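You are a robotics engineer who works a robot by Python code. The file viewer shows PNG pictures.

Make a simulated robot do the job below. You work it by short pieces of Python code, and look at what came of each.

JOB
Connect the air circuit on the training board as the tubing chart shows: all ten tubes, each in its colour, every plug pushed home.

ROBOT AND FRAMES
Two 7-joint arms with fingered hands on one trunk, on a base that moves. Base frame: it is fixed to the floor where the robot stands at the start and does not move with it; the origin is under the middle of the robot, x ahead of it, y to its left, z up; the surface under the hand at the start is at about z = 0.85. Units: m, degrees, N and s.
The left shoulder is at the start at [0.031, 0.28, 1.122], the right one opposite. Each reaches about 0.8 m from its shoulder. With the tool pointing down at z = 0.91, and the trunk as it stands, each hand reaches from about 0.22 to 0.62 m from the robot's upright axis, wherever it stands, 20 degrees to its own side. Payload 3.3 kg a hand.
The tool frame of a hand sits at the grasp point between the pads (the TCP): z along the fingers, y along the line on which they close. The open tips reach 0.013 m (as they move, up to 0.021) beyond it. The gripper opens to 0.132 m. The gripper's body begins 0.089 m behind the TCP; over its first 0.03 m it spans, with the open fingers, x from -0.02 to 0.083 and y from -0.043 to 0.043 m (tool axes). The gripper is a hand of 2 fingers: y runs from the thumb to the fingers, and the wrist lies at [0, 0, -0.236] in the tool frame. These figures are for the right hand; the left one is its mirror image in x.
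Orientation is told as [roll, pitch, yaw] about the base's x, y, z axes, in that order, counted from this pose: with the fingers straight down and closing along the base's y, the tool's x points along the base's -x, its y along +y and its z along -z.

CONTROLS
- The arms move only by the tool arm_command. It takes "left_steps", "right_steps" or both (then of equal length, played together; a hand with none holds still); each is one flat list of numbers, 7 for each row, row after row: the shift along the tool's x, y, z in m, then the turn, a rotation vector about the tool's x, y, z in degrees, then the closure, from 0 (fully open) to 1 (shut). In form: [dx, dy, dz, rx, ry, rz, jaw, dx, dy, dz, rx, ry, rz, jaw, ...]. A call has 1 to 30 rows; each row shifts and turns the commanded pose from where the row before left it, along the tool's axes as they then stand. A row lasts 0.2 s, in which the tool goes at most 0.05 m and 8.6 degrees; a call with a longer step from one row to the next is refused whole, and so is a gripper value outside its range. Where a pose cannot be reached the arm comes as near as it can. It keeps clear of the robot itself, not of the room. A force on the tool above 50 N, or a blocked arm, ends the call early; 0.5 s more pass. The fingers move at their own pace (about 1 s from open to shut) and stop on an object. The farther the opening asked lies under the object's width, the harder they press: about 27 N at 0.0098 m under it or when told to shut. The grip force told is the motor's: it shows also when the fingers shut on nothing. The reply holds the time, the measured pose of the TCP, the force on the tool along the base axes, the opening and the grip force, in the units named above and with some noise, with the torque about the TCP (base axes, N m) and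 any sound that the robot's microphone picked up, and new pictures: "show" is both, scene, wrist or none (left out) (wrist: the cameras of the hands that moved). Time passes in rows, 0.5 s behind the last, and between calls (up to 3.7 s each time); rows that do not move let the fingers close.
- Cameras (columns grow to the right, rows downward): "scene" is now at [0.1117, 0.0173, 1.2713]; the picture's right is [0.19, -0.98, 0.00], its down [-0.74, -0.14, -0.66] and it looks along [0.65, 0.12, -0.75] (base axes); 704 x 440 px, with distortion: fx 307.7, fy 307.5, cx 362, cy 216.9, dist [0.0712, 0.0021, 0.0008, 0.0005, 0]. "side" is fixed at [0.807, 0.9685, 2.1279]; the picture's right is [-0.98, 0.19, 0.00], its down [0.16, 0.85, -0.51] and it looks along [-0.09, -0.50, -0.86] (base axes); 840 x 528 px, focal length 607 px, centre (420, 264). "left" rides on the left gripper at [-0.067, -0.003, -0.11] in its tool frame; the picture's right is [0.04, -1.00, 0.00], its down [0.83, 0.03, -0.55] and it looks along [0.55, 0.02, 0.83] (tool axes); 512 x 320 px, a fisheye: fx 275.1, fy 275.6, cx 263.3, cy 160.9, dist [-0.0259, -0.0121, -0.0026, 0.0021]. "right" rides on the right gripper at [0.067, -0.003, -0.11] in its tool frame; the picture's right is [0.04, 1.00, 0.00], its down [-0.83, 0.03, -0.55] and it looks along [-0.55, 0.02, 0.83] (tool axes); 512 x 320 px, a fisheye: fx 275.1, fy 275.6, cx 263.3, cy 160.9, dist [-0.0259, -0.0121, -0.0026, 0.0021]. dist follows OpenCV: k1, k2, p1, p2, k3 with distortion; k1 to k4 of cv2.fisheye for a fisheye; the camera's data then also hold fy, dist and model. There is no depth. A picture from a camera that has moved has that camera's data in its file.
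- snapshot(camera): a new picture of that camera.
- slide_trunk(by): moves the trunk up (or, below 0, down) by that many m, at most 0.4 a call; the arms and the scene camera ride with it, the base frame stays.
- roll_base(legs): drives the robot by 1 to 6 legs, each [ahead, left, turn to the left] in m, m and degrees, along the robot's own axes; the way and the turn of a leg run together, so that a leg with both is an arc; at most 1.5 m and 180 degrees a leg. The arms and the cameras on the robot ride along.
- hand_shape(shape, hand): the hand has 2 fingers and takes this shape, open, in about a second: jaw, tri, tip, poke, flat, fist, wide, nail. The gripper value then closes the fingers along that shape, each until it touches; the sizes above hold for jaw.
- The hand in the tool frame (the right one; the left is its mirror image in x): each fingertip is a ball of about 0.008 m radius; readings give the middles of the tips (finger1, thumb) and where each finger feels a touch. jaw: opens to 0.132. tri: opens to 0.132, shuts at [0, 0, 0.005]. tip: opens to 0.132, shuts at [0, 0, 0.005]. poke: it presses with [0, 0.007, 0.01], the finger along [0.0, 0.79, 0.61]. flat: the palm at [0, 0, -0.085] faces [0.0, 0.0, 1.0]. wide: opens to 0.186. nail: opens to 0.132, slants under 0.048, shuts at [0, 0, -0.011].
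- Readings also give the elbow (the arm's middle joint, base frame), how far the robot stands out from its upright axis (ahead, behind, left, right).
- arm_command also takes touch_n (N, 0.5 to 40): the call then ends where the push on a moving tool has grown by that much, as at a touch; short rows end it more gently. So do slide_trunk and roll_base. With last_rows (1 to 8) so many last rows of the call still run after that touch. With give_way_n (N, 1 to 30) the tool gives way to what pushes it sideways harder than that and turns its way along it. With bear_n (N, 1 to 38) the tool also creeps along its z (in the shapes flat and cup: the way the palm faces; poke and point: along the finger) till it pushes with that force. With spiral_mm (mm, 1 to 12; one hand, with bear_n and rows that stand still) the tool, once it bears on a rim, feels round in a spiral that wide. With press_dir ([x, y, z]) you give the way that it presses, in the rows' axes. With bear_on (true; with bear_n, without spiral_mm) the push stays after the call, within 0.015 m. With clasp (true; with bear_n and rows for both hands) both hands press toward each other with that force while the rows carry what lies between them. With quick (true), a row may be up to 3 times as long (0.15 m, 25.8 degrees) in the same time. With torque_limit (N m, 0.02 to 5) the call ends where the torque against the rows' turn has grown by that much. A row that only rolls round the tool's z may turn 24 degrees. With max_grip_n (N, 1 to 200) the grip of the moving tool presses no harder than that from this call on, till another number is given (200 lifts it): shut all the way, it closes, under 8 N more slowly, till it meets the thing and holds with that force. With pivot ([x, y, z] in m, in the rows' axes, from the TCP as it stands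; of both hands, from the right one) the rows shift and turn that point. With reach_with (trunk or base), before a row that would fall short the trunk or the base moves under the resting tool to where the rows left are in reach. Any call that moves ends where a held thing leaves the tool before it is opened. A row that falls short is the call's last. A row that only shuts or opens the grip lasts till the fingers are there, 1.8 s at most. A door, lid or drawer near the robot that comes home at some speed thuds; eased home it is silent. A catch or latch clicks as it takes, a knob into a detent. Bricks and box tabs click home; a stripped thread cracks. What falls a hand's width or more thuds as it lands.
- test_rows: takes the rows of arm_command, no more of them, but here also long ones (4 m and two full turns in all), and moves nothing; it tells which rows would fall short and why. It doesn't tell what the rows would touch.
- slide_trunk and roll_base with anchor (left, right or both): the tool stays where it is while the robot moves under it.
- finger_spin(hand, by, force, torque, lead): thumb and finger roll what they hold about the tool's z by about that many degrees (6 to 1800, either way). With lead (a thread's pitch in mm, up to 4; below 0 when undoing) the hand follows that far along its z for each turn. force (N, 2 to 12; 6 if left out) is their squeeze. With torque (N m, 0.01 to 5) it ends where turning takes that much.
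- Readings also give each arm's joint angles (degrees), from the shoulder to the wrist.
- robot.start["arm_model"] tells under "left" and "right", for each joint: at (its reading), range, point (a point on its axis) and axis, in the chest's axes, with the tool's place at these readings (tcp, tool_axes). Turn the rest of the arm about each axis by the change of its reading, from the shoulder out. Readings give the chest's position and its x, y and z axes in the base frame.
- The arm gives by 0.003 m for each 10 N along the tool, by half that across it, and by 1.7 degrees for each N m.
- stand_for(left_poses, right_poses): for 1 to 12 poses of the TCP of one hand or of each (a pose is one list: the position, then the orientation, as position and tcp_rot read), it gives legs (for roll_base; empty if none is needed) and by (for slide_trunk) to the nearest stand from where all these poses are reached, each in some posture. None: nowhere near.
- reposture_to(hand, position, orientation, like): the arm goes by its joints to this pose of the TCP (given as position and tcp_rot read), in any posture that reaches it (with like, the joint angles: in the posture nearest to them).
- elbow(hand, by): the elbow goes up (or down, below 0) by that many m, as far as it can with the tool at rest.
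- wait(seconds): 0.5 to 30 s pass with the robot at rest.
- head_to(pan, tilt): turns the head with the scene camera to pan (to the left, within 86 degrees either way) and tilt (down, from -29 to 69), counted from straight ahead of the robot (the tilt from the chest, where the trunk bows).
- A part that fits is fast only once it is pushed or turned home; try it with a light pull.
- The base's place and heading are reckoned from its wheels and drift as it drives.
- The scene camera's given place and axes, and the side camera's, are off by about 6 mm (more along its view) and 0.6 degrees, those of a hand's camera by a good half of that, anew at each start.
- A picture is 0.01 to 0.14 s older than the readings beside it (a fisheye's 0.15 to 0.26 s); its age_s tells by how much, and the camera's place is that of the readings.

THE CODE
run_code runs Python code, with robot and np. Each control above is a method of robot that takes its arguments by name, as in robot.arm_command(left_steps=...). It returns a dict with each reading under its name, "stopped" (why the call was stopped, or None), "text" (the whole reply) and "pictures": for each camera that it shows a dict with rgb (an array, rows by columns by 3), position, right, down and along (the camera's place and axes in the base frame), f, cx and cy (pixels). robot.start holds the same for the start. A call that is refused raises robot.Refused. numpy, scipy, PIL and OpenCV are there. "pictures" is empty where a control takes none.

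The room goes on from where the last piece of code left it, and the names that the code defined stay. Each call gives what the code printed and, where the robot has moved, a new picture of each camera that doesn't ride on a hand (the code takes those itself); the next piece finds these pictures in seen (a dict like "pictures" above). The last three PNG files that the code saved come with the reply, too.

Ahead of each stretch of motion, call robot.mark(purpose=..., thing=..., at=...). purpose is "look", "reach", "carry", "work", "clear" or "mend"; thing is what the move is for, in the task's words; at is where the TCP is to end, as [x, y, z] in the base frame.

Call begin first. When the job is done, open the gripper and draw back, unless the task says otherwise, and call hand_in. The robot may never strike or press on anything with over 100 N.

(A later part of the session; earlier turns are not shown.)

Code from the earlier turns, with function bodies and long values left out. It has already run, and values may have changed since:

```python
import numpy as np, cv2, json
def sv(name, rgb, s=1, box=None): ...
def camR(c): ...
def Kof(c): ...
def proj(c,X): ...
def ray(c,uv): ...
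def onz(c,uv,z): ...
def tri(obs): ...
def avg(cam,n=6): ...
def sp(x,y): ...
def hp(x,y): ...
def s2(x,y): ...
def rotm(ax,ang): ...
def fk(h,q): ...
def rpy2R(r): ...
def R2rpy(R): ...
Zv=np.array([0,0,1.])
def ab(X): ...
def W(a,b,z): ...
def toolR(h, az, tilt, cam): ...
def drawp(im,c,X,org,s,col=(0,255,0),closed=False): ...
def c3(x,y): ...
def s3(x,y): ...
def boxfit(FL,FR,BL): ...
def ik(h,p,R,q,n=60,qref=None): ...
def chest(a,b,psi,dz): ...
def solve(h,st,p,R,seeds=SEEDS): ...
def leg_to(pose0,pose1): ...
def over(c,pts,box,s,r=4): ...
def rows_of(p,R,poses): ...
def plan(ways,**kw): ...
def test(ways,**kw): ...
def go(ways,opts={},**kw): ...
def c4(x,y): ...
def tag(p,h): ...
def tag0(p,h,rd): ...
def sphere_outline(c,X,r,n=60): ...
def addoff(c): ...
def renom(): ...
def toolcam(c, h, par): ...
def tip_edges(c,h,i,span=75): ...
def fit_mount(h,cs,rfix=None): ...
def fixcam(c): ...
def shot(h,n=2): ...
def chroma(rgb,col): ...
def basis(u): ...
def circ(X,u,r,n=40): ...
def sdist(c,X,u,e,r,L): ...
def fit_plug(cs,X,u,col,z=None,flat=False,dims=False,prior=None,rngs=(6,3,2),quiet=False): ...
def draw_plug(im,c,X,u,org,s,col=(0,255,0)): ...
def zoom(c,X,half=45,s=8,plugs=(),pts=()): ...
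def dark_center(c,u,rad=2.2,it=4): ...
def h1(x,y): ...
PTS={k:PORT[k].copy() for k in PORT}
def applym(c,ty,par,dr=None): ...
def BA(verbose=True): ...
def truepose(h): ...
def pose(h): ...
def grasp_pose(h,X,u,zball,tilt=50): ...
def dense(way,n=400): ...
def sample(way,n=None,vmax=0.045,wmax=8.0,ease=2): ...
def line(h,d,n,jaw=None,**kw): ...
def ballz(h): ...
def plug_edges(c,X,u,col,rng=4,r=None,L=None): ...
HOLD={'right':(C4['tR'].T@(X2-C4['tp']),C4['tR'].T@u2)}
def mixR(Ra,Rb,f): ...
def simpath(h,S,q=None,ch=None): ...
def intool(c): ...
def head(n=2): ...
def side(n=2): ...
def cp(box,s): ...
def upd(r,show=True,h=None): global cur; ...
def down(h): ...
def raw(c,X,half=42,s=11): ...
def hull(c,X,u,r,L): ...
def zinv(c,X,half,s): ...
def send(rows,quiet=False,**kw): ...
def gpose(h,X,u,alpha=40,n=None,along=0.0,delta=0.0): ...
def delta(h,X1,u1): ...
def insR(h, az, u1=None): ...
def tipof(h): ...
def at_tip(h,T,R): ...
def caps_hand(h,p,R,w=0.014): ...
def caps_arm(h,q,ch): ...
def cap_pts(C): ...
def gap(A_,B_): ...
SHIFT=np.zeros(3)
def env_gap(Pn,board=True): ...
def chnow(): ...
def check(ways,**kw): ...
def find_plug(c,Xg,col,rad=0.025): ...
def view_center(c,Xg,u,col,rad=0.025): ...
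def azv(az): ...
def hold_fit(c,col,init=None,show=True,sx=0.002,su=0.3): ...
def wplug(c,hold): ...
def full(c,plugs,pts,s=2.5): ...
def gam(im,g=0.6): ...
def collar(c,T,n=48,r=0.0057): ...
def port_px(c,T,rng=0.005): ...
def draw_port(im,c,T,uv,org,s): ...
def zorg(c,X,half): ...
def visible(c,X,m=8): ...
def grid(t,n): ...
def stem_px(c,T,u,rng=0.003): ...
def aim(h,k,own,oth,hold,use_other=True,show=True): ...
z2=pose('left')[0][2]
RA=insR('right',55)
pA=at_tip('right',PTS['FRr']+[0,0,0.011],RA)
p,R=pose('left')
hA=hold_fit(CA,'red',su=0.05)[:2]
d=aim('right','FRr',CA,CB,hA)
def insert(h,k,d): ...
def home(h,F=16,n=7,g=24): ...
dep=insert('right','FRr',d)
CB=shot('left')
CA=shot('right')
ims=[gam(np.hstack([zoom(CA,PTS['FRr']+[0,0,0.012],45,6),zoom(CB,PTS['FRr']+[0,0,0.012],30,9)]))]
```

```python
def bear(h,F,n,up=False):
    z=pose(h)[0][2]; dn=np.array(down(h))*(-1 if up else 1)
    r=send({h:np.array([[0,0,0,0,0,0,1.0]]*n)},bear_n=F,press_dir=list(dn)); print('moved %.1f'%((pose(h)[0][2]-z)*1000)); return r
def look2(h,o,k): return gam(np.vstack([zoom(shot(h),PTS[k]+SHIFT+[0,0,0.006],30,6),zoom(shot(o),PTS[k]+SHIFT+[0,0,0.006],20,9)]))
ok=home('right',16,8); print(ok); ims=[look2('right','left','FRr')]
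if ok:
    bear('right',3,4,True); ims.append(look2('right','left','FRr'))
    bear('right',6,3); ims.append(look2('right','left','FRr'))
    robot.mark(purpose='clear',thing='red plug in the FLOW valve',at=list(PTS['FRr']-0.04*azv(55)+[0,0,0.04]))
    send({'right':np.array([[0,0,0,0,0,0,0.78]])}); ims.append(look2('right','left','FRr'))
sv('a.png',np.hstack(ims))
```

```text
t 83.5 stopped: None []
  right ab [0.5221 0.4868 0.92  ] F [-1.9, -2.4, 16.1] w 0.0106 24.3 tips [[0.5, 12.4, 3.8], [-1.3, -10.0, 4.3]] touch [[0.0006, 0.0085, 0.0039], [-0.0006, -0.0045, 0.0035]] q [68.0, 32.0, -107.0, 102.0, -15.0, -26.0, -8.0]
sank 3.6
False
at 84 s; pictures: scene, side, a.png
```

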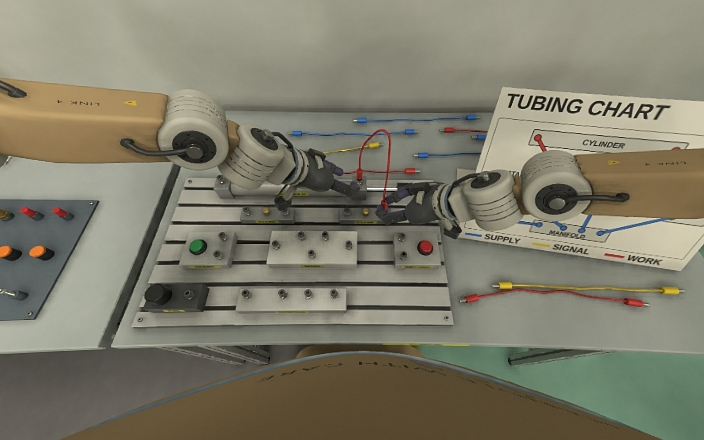

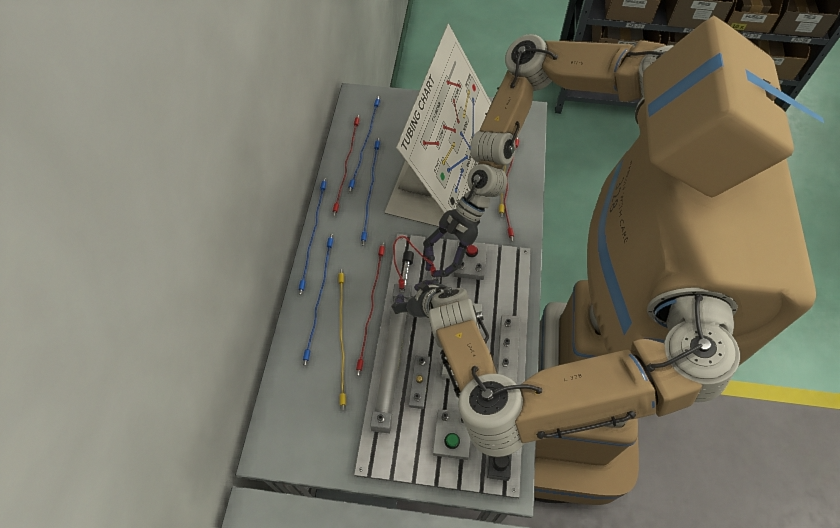

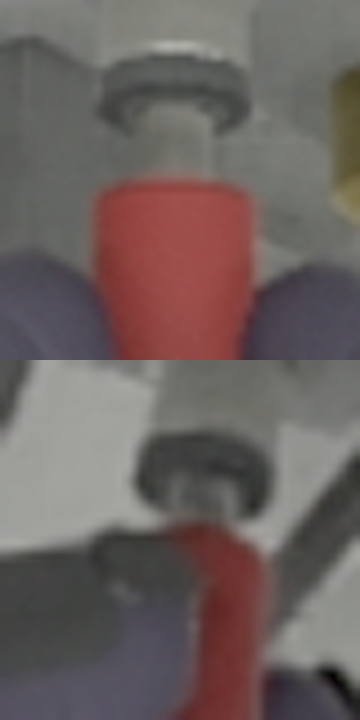

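```python
ok=home('right',21,7,27); print(ok); ims=[look2('right','left','FRr')]; hold_fit(shot('right'),'red',su=0.05)
if ok:
    bear('right',3,4,True); ims.append(look2('right','left','FRr'))
    bear('right',6,3); ims.append(look2('right','left','FRr'))
    robot.mark(purpose='clear',thing='red plug in the FLOW valve',at=list(PTS['FRr']-0.04*azv(55)+[0,0,0.04]))
    send({'right':np.array([[0,0,0,0,0,0,0.78]])}); ims.append(look2('right','left','FRr'))
sv('a.png',np.hstack(ims))
```

```text
t 85.2 stopped: None []
  right ab [0.5229 0.4871 0.9179] F [-3.2, -1.2, 21.4] w 0.0114 26.9 tips [[0.5, 12.4, 3.8], [0.3, -10.3, 3.0]] touch [[0.0003, 0.0075, 0.0038], [-0.0001, -0.0041, 0.0033]] q [68.0, 32.0, -107.0, 101.0, -15.0, -25.0, -8.0]
sank 1.1
False
right in tool [0.8 1.5 4.4] alpha 49.7 side -1.6 delta -1.1 ahead 0.0 tip [19.2  0.8 20. ]
at 85 s; pictures: scene, side, a.png
```

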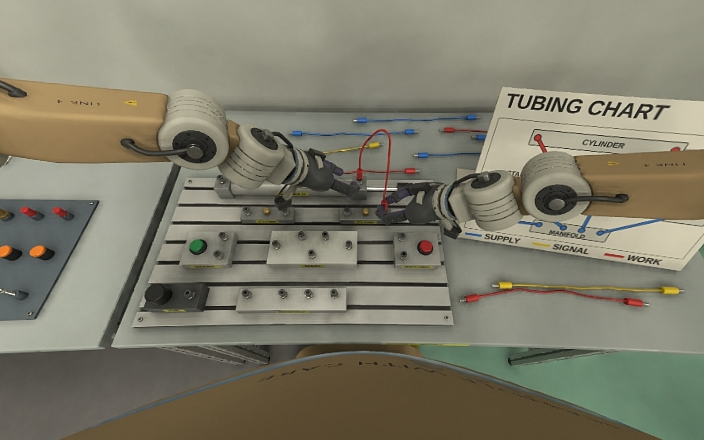

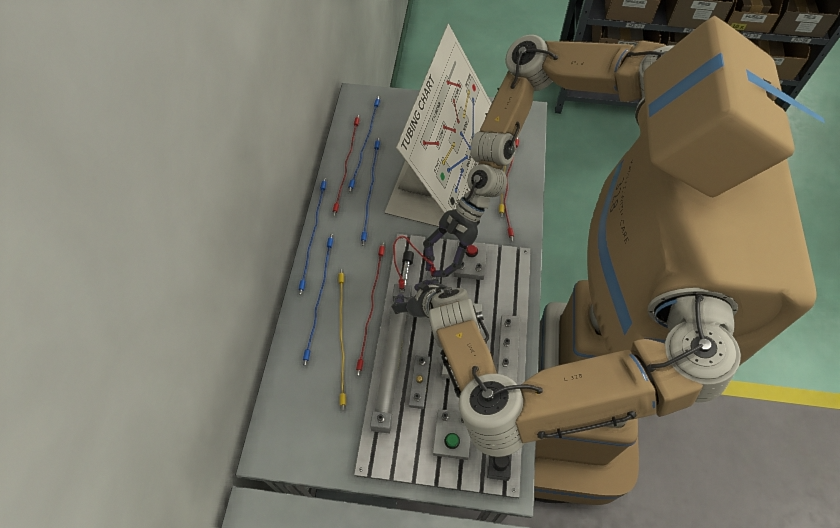

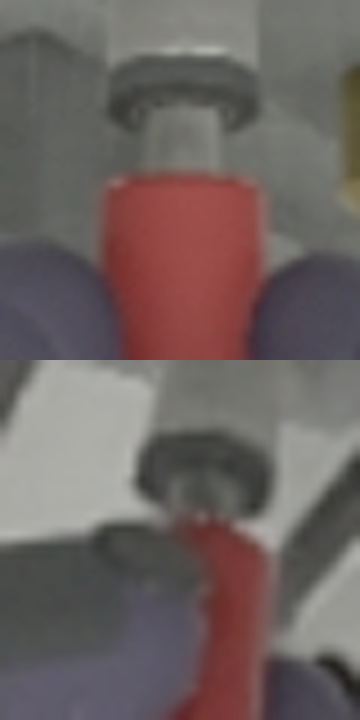

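```python
CB=shot('left',4); CA=shot('right',4)
def lean(h,k,own,oth,col,show=True):
    hold=hold_fit(own,col,su=0.1)[:2]; X,u=wplug(own,hold); P0=PTS[k]+SHIFT+[0,0,0.0015]; rows=[];rhs=[];tiles=[]
    for c in (own,oth):
        if c is None or not visible(c,P0): continue
        cc=dict(c); cc['tp'],cc['tR'],cc['tips']=own['tp'],own['tR'],own['tips']
        pu,s1=port_px(c,P0,0.004); dp=ray(c,pu)[0]; lat=np.cross(Zv,dp); lat/=np.linalg.norm(lat); D=np.linalg.norm(X-c['position'])
        Xc,uc=(X,u) if c is own else fit_plug([cc],X,u,col,prior=lambda x,v:np.r_[(v-u)/0.05,(np.linalg.norm(x-c['position'])-D)/0.001],rngs=(4,3,2),quiet=True)
        off=(Xc-c['position'])@lat; rows.append(lat[:2]); rhs.append(off); print(c['hand'],'sleeve off axis %.1f mm, own tilt %.1f'%(off*1000,np.degrees(-uc@lat)))
        im=gam(zoom(c,X-0.006*Zv,40,7,[(Xc,uc)])); o=zorg(c,X-0.006*Zv,40); draw_port(im,c,P0,pu,o,7); Pz=c['position']+dp*np.linalg.norm(P0-c['position']); drawp(im,c,[Pz-0.015*Zv,Pz+0.035*Zv],o,7,(255,255,0)); tiles.append(im)
    d=np.r_[np.linalg.lstsq(np.array(rows),np.array(rhs),rcond=None)[0],0]; print('sleeve minus port (a,b) mm',(ab(d)*1000).round(1))
    if show: sv('a.png',np.hstack(tiles))
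    return d
dl=lean('right','FRr',CA,CB,'red')
```

```text
right in tool [0.8 1.4 4.4] alpha 59.0 side -1.8 delta -1.1 ahead 0.3 tip [21.5  0.7 16.8]
right sleeve off axis 0.2 mm, own tilt 0.3
left sleeve off axis 1.7 mm, own tilt 3.8
sleeve minus port (a,b) mm [1.3 2.2 0. ]
at 85 s; pictures: a.png
```

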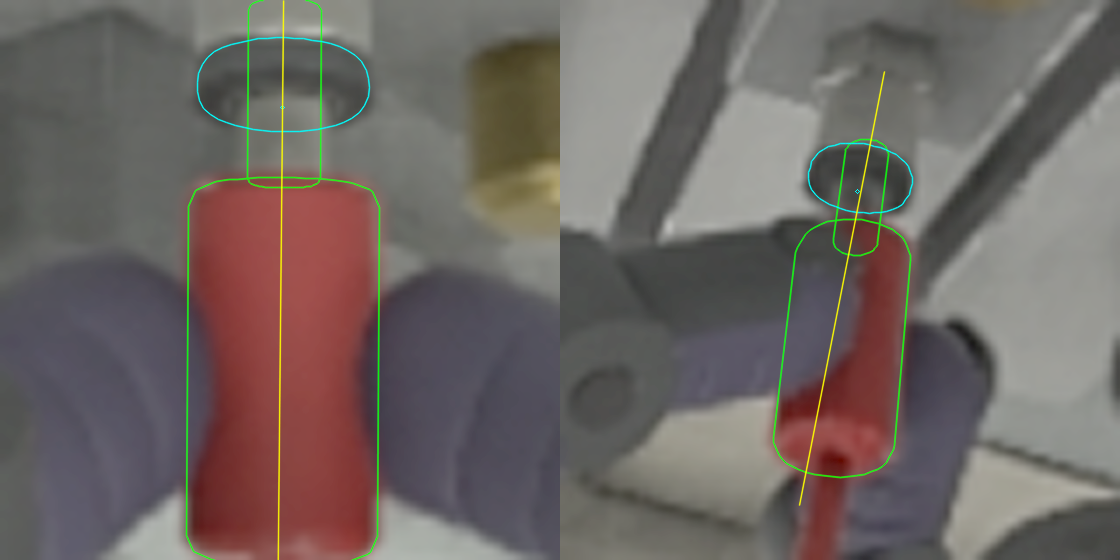

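```python
def home(h,F=16,n=7,g=24,shift=None):
    p,R=pose(h); rows=np.array([[0,0,0,0,0,0,1.0]]*n)
    if shift is not None: rows[:3,:3]=R.T@np.asarray(shift)/3
    r=send({h:rows},bear_n=F,press_dir=down(h),max_grip_n=g)
    print('sank %.1f'%((p[2]-pose(h)[0][2])*1000)); return 'snap' in r['text'] or 'click' in r['text']
ok=home('right',16,8,27,-dl*1.3); print(ok); ims=[look2('right','left','FRr')]
if ok:
    bear('right',3,4,True); ims.append(look2('right','left','FRr'))
    bear('right',6,3); ims.append(look2('right','left','FRr'))
    robot.mark(purpose='clear',thing='red plug in the FLOW valve',at=list(PTS['FRr']-0.04*azv(55)+[0,0,0.04]))
    send({'right':np.array([[0,0,0,0,0,0,0.78]])}); ims.append(look2('right','left','FRr'))
    sv('a.png',np.hstack(ims))
else: dl=lean('right','FRr',shot('right'),shot('left'),'red')
```

```text
t 87.0 stopped: None ['heard: snap']
  right ab [0.5212 0.4845 0.9128] F [0.3, 0.2, 14.7] w 0.0113 26.9 tips [[0.5, 12.4, 3.8], [0.3, -10.3, 3.0]] touch [[0.0003, 0.0078, 0.0032], [0.0007, -0.0046, 0.0022]] q [67.0, 32.0, -107.0, 101.0, -14.0, -25.0, -9.0]
sank 5.2
True
t 88.2 stopped: None []
  right ab [0.5194 0.4839 0.9138] F [1.7, 0.9, -6.9] w 0.0108 26.3 tips [[0.5, 12.4, 3.8], [0.3, -10.6, 3.8]] touch [[0.0006, 0.007, 0.003], [0.0002, -0.0051, 0.0041]] q [68.0, 32.0, -107.0, 102.0, -16.0, -26.0, -8.0]
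moved 2.2
t 89.0 stopped: None []
  right ab [0.5214 0.4855 0.9136] F [0.9, 1.1, 10.1] w 0.0113 27.2 tips [[0.5, 12.4, 3.8], [-0.2, -10.5, 3.8]] touch [[0.0, 0.0079, 0.0036], [0.0002, -0.0049, 0.0029]] q [67.0, 32.0, -107.0, 101.0, -14.0, -25.0, -9.0]
moved -2.7
t 90.4 stopped: None []
  right ab [0.5217 0.4837 0.9117] F [-0.1, -0.2, 0.0] w 0.0288 0.1 tips [[0.2, 23.2, 4.6], [0.1, -22.2, 3.7]] touch None q [67.0, 32.0, -107.0, 102.0, -15.0, -25.0, -9.0]
   meas-cmd right [ 0.2 -0.2 -0.6] [0.02 0.07 0.  ]
at 90 s; pictures: scene, side, a.png
```

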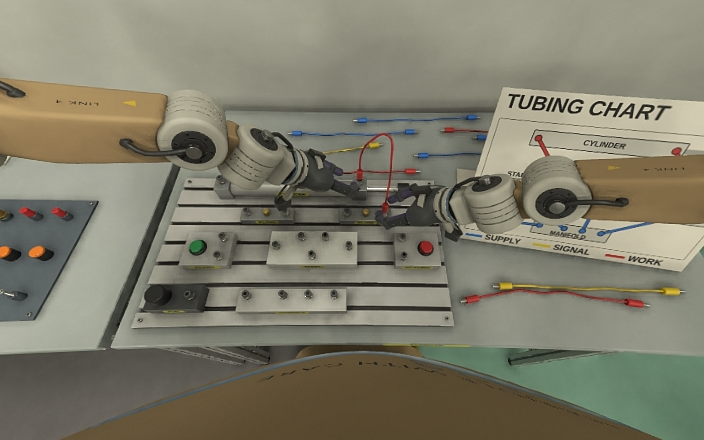

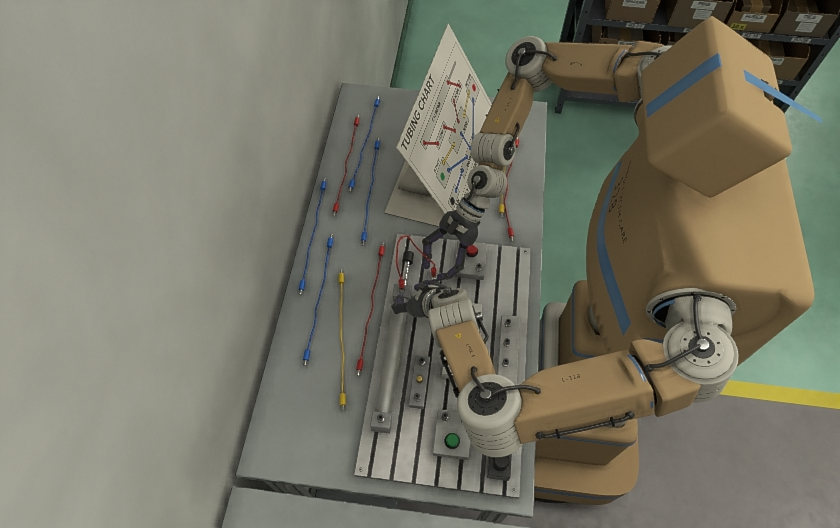

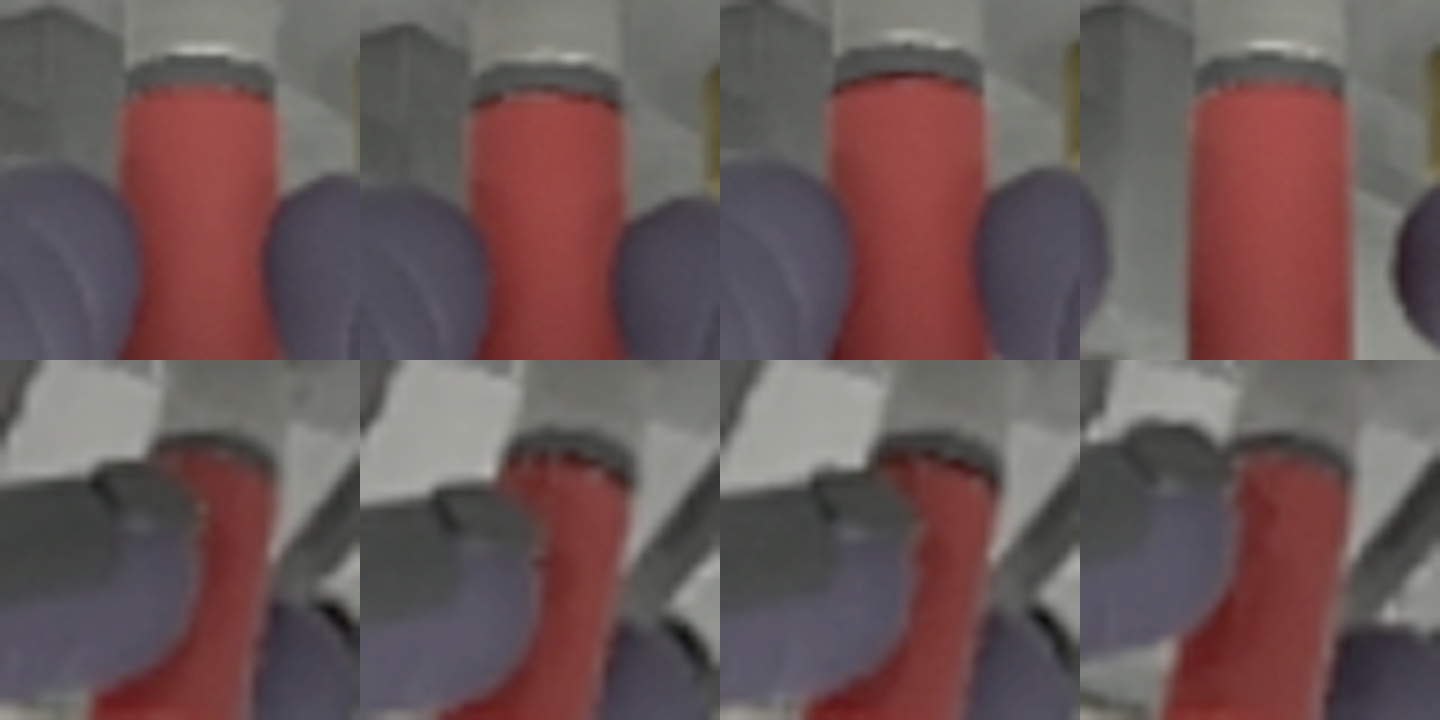

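```python
CB=shot('left',3); CA=shot('right',3)
Xe=PTS['CR']+[0,0,0.018]
Xc,uc=fit_plug([CB],Xe,-Zv,'red',prior=lambda x,v:np.r_[(v+Zv)/0.02,(x-Xe)@azv(-50)/0.001])
pg,Rg=gpose('left',Xc,-Zv,41,n=azv(-50),along=-0.002)
robot.mark(purpose='mend',thing='red plug in the CYLINDER right port, 2 mm short of home',at=list(pg))
r=go({'left':[(pg,Rg,0.78)]},vmax=0.02)
HOLD['left']=(np.array([-0.001,0,0.0065]),np.array([-0.656,0,0.755]))
CB=shot('left'); X1,u1,tc=hold_fit(CB,'red',sx=0.01,su=0.02)
sv('a.png',gam(np.hstack([zoom(tc,X1,50,6,[(X1,u1)],CB['tips']),zoom(shot('right'),Xe,30,10,pts=CB['tp']+CB['tips']@CB['tR'].T)])))
```

```text
plug [0.5864 0.5457 0.9364] dir [-0.004 -0.005 -1.   ] r,L 0.0062 0.0242 n 97 rms px 0.31
t 91.7 stopped: None []
  left ab [0.5838 0.5479 0.942 ] F [-0.1, 0.5, 0.4] w 0.0295 0.1 tips [[-0.1, 21.5, 5.5], [-0.2, -23.0, 5.8]] touch None q [77.0, 18.0, -107.0, 88.0, -27.0, -22.0, 7.0]
   meas-cmd left [-0.3  1.5  2.9] [-0.13 -0.06  0.13]
  err left [-1.2  0.  -0.2] 0.29
left in tool [-0.2 -0.5 10.8] alpha 40.8 side 0.0 delta 3.5 ahead 4.4 tip [-16.   -0.5  29. ]
at 92 s; pictures: scene, side, a.png
```

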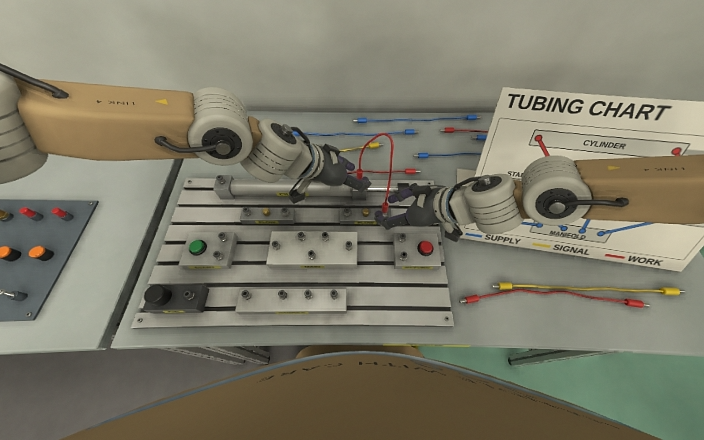

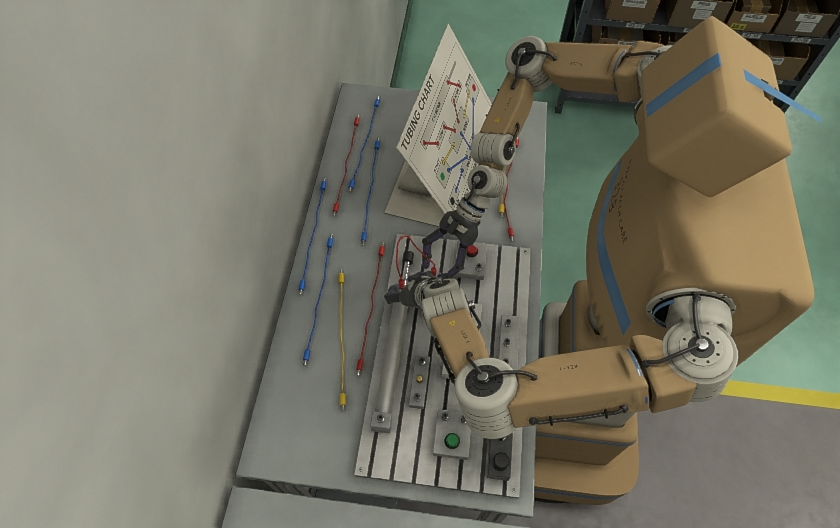

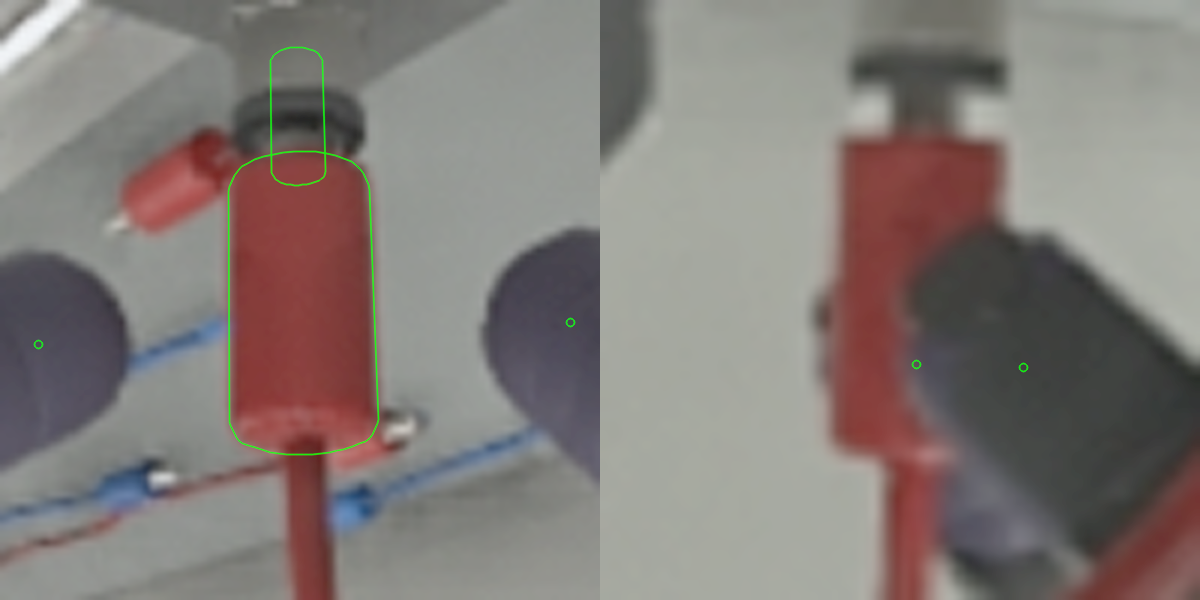

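```python
r=line('left',0.0037*azv(-50)+W(0,0,-0.002),1)
r=send({'left':np.array([[0,0,0,0,0,0,1.0]]*3)},max_grip_n=24)
HOLD['left']=hold_fit(shot('left'),'red',su=0.02)[:2]
robot.mark(purpose='work',thing='red plug into the CYLINDER right port',at=list(PTS['CR']+[0,0,0.018]))
ok=home('left',17,9,26); print(ok)
ims=[look2('left','right','CR')]; sv('a.png',np.hstack(ims))
```

```text
t 92.2 stopped: None []
  left ab [0.5855 0.5443 0.9401] F [0.1, 0.6, 0.6] w 0.0295 0.1 tips [[-0.1, 21.5, 5.5], [-0.2, -23.0, 5.8]] touch None q [77.0, 18.0, -107.0, 87.0, -26.0, -21.0, 6.0]
   meas-cmd left [-0.9  0.3  3. ] [-0.13  0.02  0.07]
t 94.8 stopped: None []
  left ab [0.5856 0.5444 0.9402] F [0.5, 2.7, 0.9] w 0.0078 11.8 tips [[0.0, 12.0, 4.2], [0.8, -12.3, 4.5]] touch [[0.0001, 0.007, 0.0051], [0.0019, -0.0063, 0.0055]] q [77.0, 18.0, -107.0, 87.0, -26.0, -21.0, 6.0]
   meas-cmd left [-0.8  0.5  3.2] [-0.13 -0.05  0.12]
left in tool [-1.7 -0.7  4.9] alpha 40.8 side -0.0 delta -1.5 ahead 0.8 tip [-17.4  -0.7  23.1]
t 96.8 stopped: None []
  left ab [0.5859 0.5445 0.9331] F [-0.2, 4.7, 17.2] w 0.0092 26.2 tips [[-0.4, 12.3, 4.1], [-0.6, -10.3, 3.6]] touch [[0.0003, 0.0072, 0.0051], [0.0017, -0.006, 0.0051]] q [76.0, 17.0, -107.0, 85.0, -25.0, -21.0, 5.0]
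sank 6.2
False
at 97 s; pictures: scene, side, a.png
```

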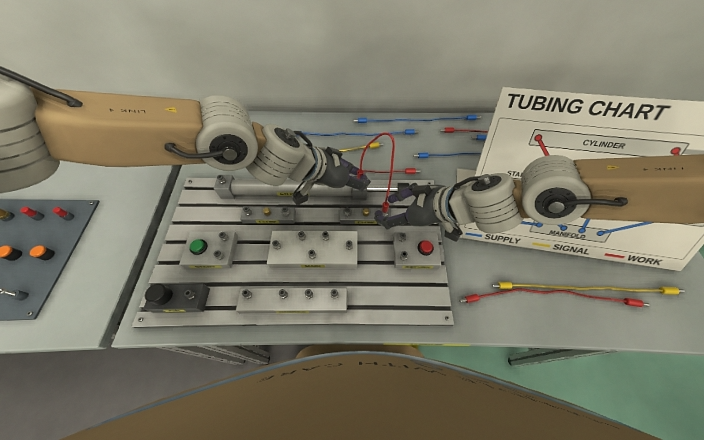

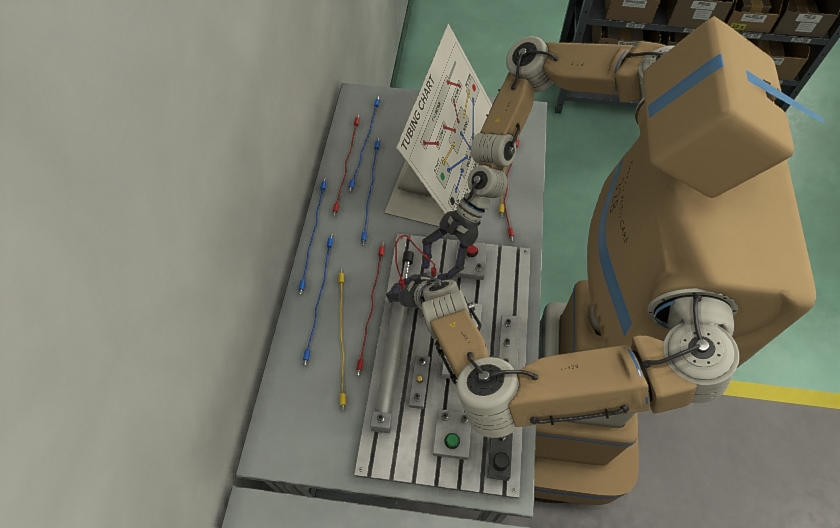

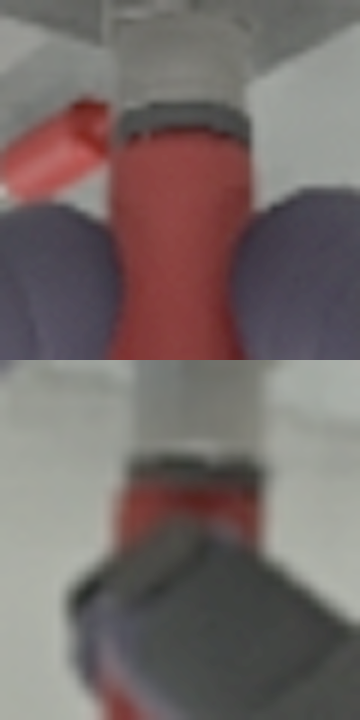

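```python
r=line('left',np.array([0,0.001,0.0035]),2); ims=[look2('left','right','CR')]
z=pose('left')[0][2]
r=line('left',np.array([0,0,0.005]),8,touch_n=8); print('up',(pose('left')[0][2]-z)*1000); ims.append(look2('left','right','CR'))
sv('a.png',np.hstack(ims))
```

```text
t 97.5 stopped: None []
  left ab [0.5856 0.5449 0.9334] F [0.7, 2.3, 10.7] w 0.0091 26.4 tips [[-0.4, 12.3, 4.1], [-0.6, -10.3, 3.6]] touch [[0.0008, 0.007, 0.0045], [0.0005, -0.0059, 0.0048]] q [76.0, 18.0, -107.0, 86.0, -25.0, -21.0, 5.0]
   meas-cmd left [-1.2 -0.9 -3.3] [0.17 0.08 0.04]
t 99.3 stopped: None []
  left ab [0.5855 0.5453 0.9342] F [2.5, 0.3, 0.6] w 0.009 25.6 tips [[-0.4, 12.3, 4.1], [-0.6, -10.3, 3.6]] touch [[0.0003, 0.0065, 0.0048], [0.0008, -0.0057, 0.0055]] q [76.0, 18.0, -107.0, 86.0, -26.0, -21.0, 6.0]
   meas-cmd left [-1.3 -0.4 -7.3] [0.46 0.11 0.12]
up 0.9961609874372668
at 99 s; pictures: scene, side, a.png
```

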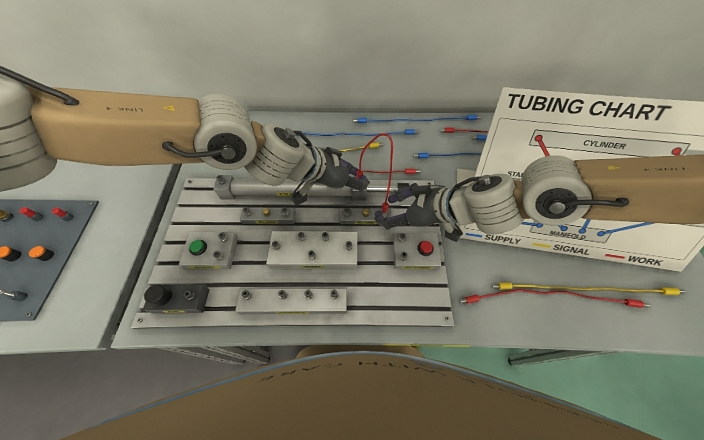

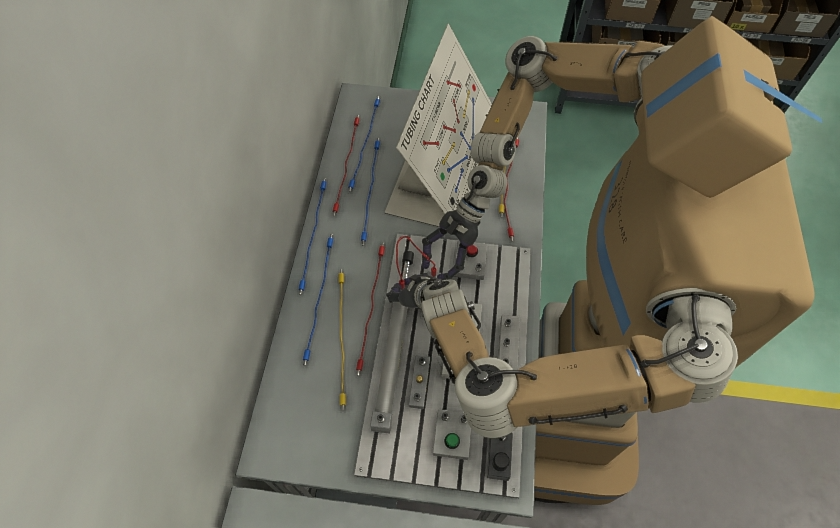

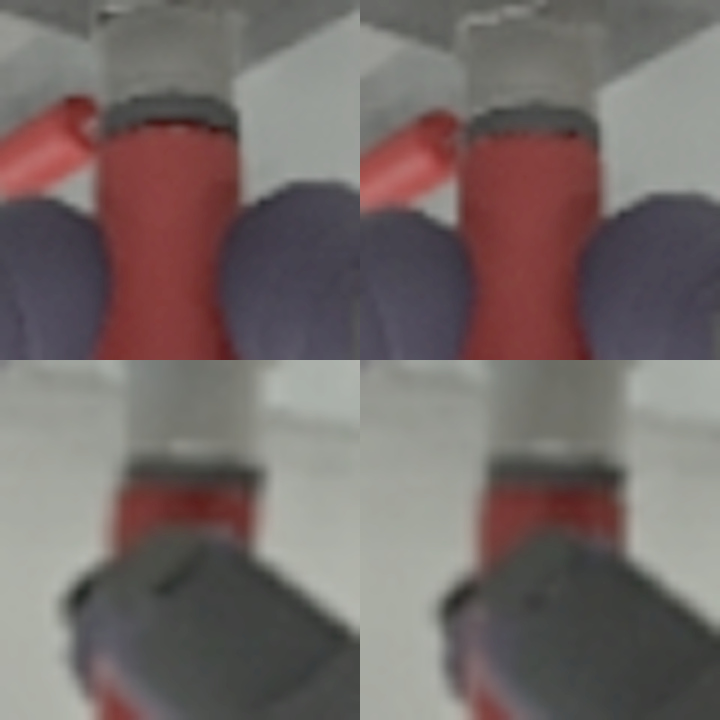

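```python
z=pose('left')[0][2]
r=line('left',np.array([0,0,0.0032]),4); print('up',(pose('left')[0][2]-z)*1000); sv('a.png',look2('left','right','CR'))
```

```text
t 100.6 stopped: None []
  left ab [0.5853 0.5454 0.9347] F [1.9, 1.5, -0.9] w 0.0087 11.6 tips [[0.1, 11.7, 4.5], [-0.6, -10.3, 3.6]] touch [[0.0004, 0.0071, 0.0045], [0.0015, -0.0061, 0.0053]] q [76.0, 18.0, -107.0, 86.0, -26.0, -21.0, 6.0]
   meas-cmd left [ -1.    0.1 -11.1] [0.74 0.19 0.04]
up -0.6165060309140102
at 101 s; pictures: scene, side, a.png
```

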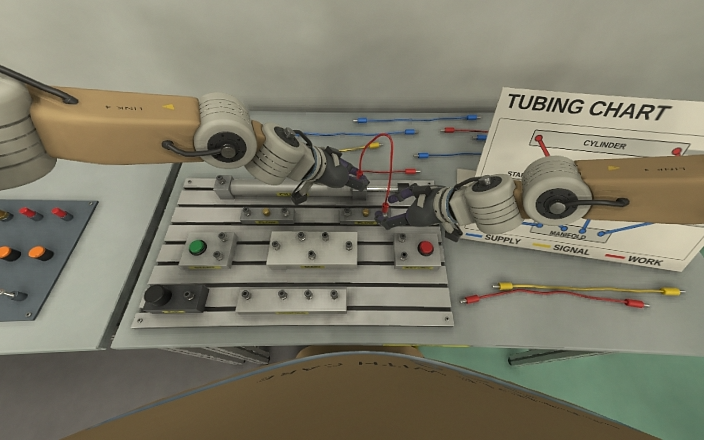

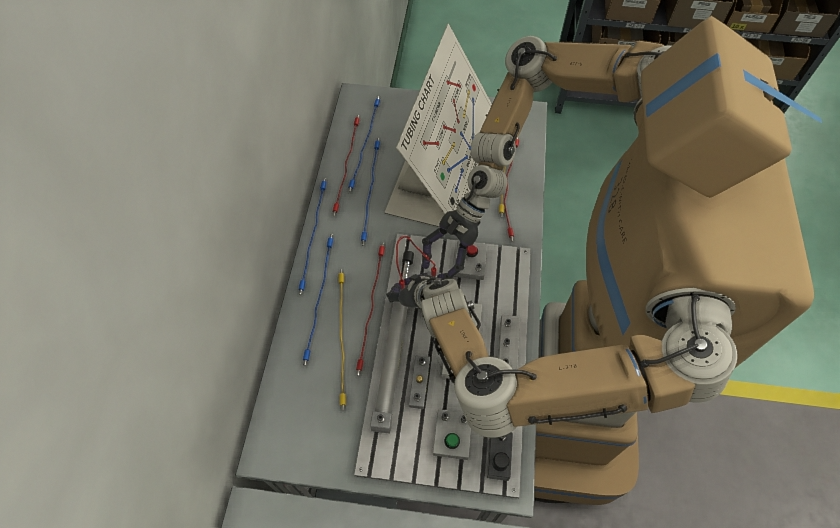

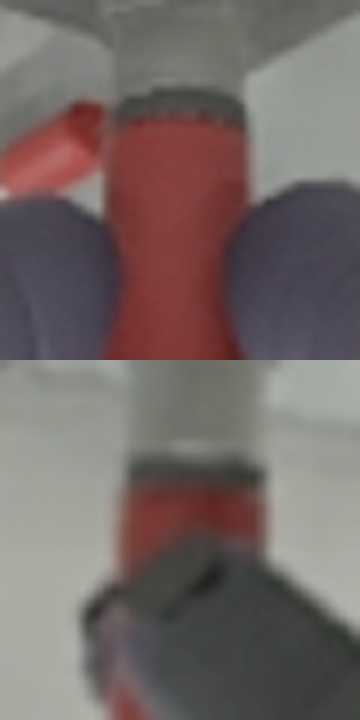

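```python
bear('left',5,5,True); sv('a.png',look2('left','right','CR'))
```

```text
t 101.9 stopped: None []
  left ab [0.5842 0.5447 0.9376] F [0.7, 1.1, -5.3] w 0.0071 26.2 tips [[0.1, 11.7, 4.5], [-0.6, -10.3, 3.6]] touch [[0.001, 0.0065, 0.0062], [0.0009, -0.0046, 0.0048]] q [77.0, 18.0, -106.0, 87.0, -27.0, -21.0, 6.0]
moved 3.3
at 102 s; pictures: scene, side, a.png
```

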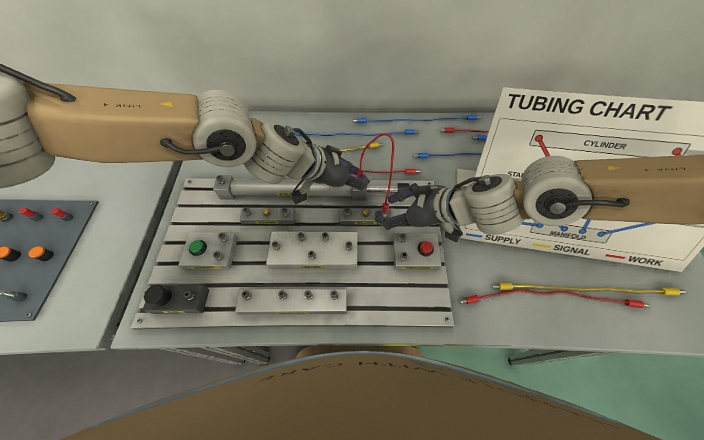

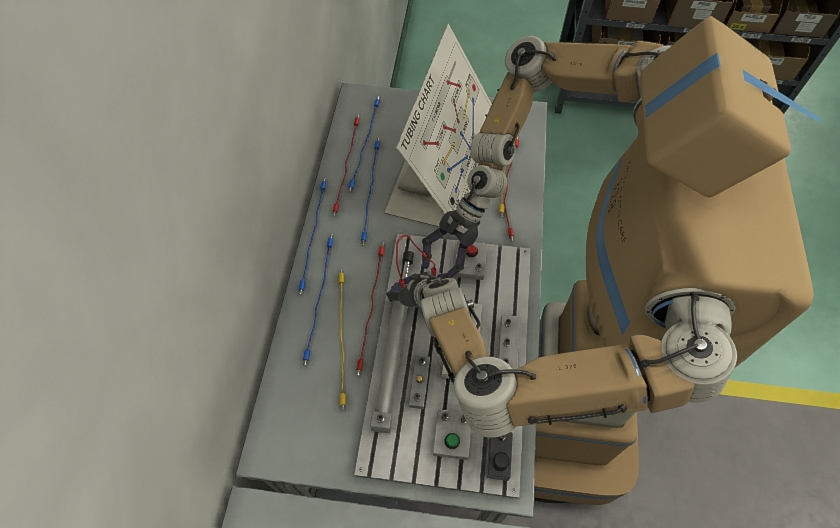

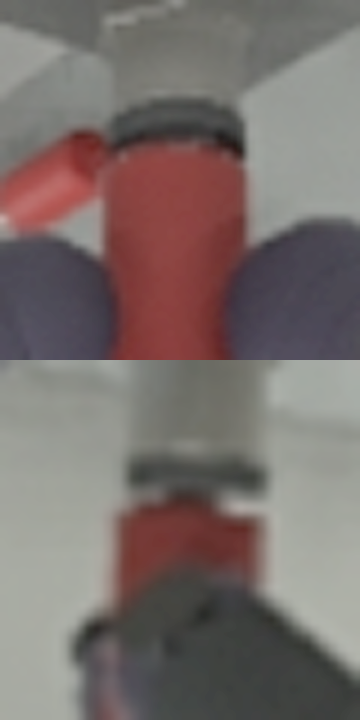

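```python
bear('left',8,6,True); sv('a.png',look2('left','right','CR'))
```

```text
t 103.3 stopped: None []
  left ab [0.5863 0.5434 0.9441] F [0.8, 1.3, -4.2] w 0.0072 26.3 tips [[0.1, 11.7, 4.5], [-0.3, -10.1, 3.9]] touch [[0.0007, 0.008, 0.0054], [0.001, -0.0049, 0.005]] q [77.0, 18.0, -106.0, 88.0, -27.0, -22.0, 6.0]
moved 5.8
at 103 s; pictures: scene, side, a.png
```

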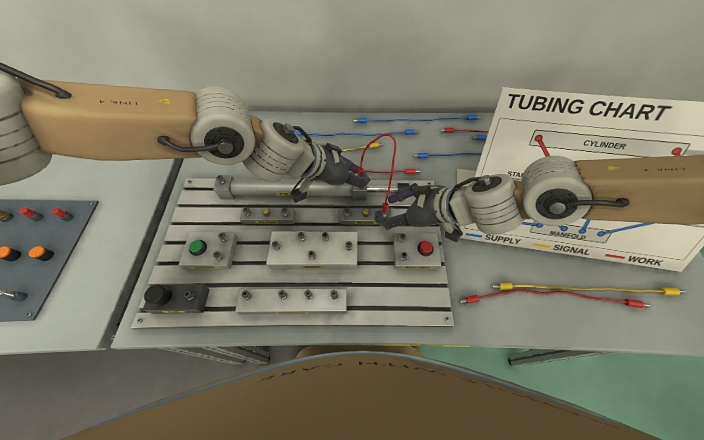

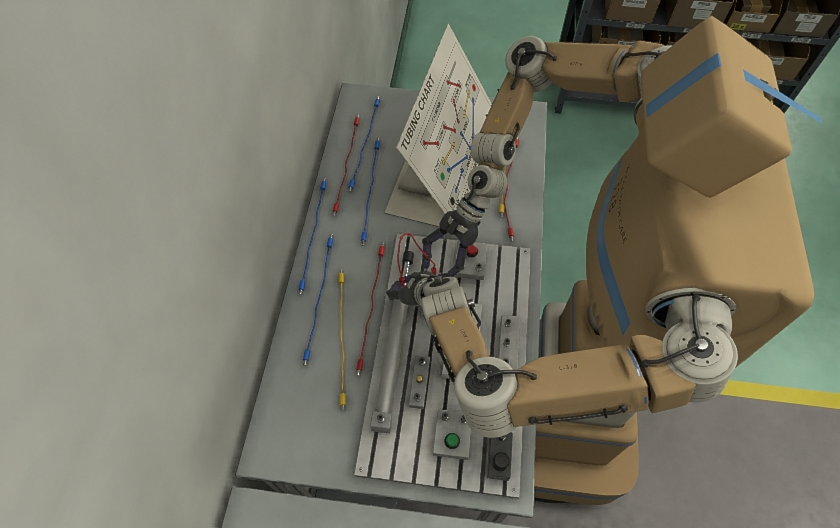

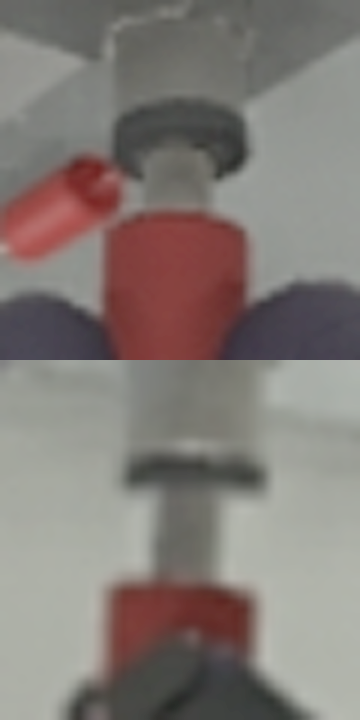

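```python
robot.mark(purpose='mend',thing='red plug freed by the pull: lift it clear of the CYLINDER port',at=list(PTS['CR']+[0,0,0.033]))
r=line('left',np.array([0,0,0.008]),3,max_grip_n=14)
CB=shot('left',3); CA=shot('right',3); hB=hold_fit(CB,'red',su=0.03)[:2]; HOLD['left']=hB
d=aim('left','CR',CB,CA,hB)
```

```text
t 104.3 stopped: None ['heard: pop']
  left ab [0.5857 0.5434 0.9524] F [1.2, -0.4, 0.7] w 0.008 6.7 tips [[0.3, 13.5, 5.2], [0.0, -11.5, 5.2]] touch [[0.001, 0.0077, 0.0063], [0.0015, -0.0055, 0.0053]] q [78.0, 18.0, -105.0, 88.0, -29.0, -22.0, 8.0]
   meas-cmd left [-1.2 -1.5  1. ] [0.15 0.01 0.01]
left in tool [-1.   0.4  6.4] alpha 41.0 side -1.1 delta 0.1 ahead 1.5 tip [-16.8  -0.   24.6]
left across 1.1 mm scores 0.82 0.58 stem shift px [ 0.4 -0. ] port-by-height minus tip [ 3.3 -2.4 -6.5]
right across 0.6 mm scores 0.85 0.95 stem shift px [0.5 0. ] port-by-height minus tip [ 5.3  7.1 -6.5]
offset (a,b,z) mm [ 0.4  1.3 -3.6] port [0.5866 0.5416 0.9198] tilt [ 0.018  0.01  -1.   ]
at 104 s; pictures: scene, side, a.png
```

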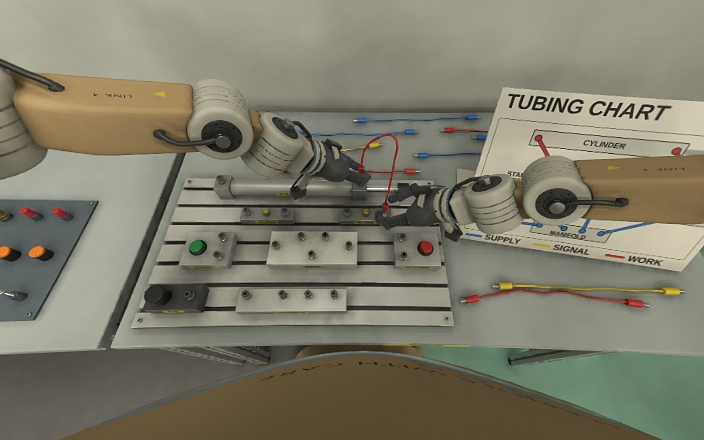

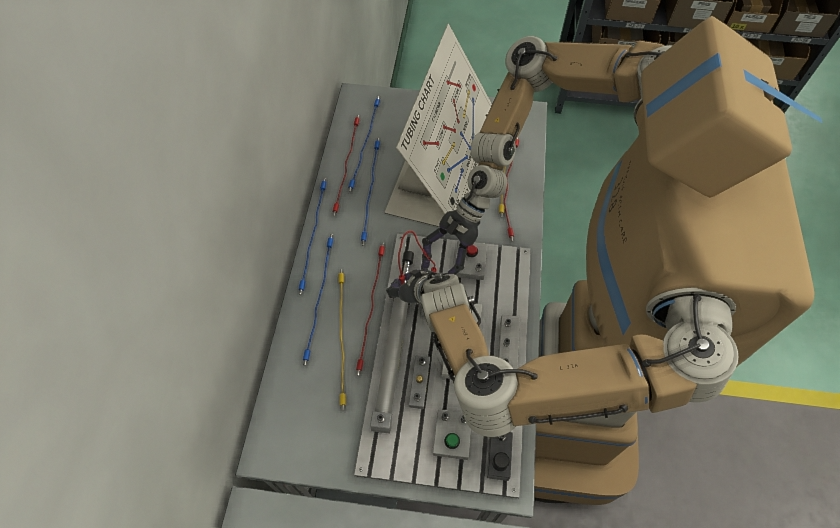

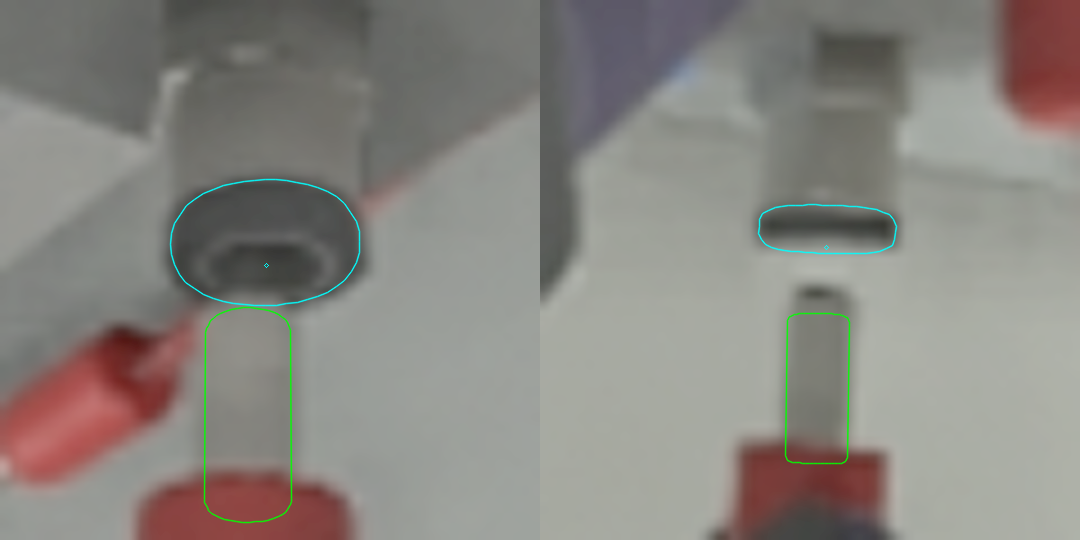

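```python
robot.mark(purpose='work',thing='red plug into the CYLINDER right port',at=list(PTS['CR']+[0,0,0.018]))
dep=insert('left','CR',d)
if dep>0.003: ok=home('left',16,9,26,-0.0015*azv(-50)); print(ok)
sv('a.png',look2('left','right','CR'))
```

```text
t 106.3 stopped: stopped in row 8 (left hand): the force on the tool changed by as much as was asked; the commanded pose now lies on the row's line, as far along as the tool got []
  left ab [0.5857 0.5468 0.9438] F [0.0, -0.8, -2.5] w 0.0085 12.4 tips [[0.0, 11.7, 4.3], [-0.5, -10.0, 3.7]] touch [[0.0011, 0.008, 0.0046], [0.001, -0.0055, 0.0051]] q [77.0, 18.0, -106.0, 87.0, -27.0, -21.0, 6.0]
depth 7.0
t 108.3 stopped: None ['heard: snap']
  left ab [0.5853 0.5464 0.9344] F [-1.4, 1.2, 16.2] w 0.009 25.6 tips [[0.2, 12.3, 3.7], [0.4, -9.2, 4.3]] touch [[0.001, 0.0088, 0.0052], [0.0015, -0.0047, 0.0042]] q [75.0, 18.0, -106.0, 86.0, -25.0, -21.0, 4.0]
sank 9.3
True
at 108 s; pictures: scene, side, a.png
```

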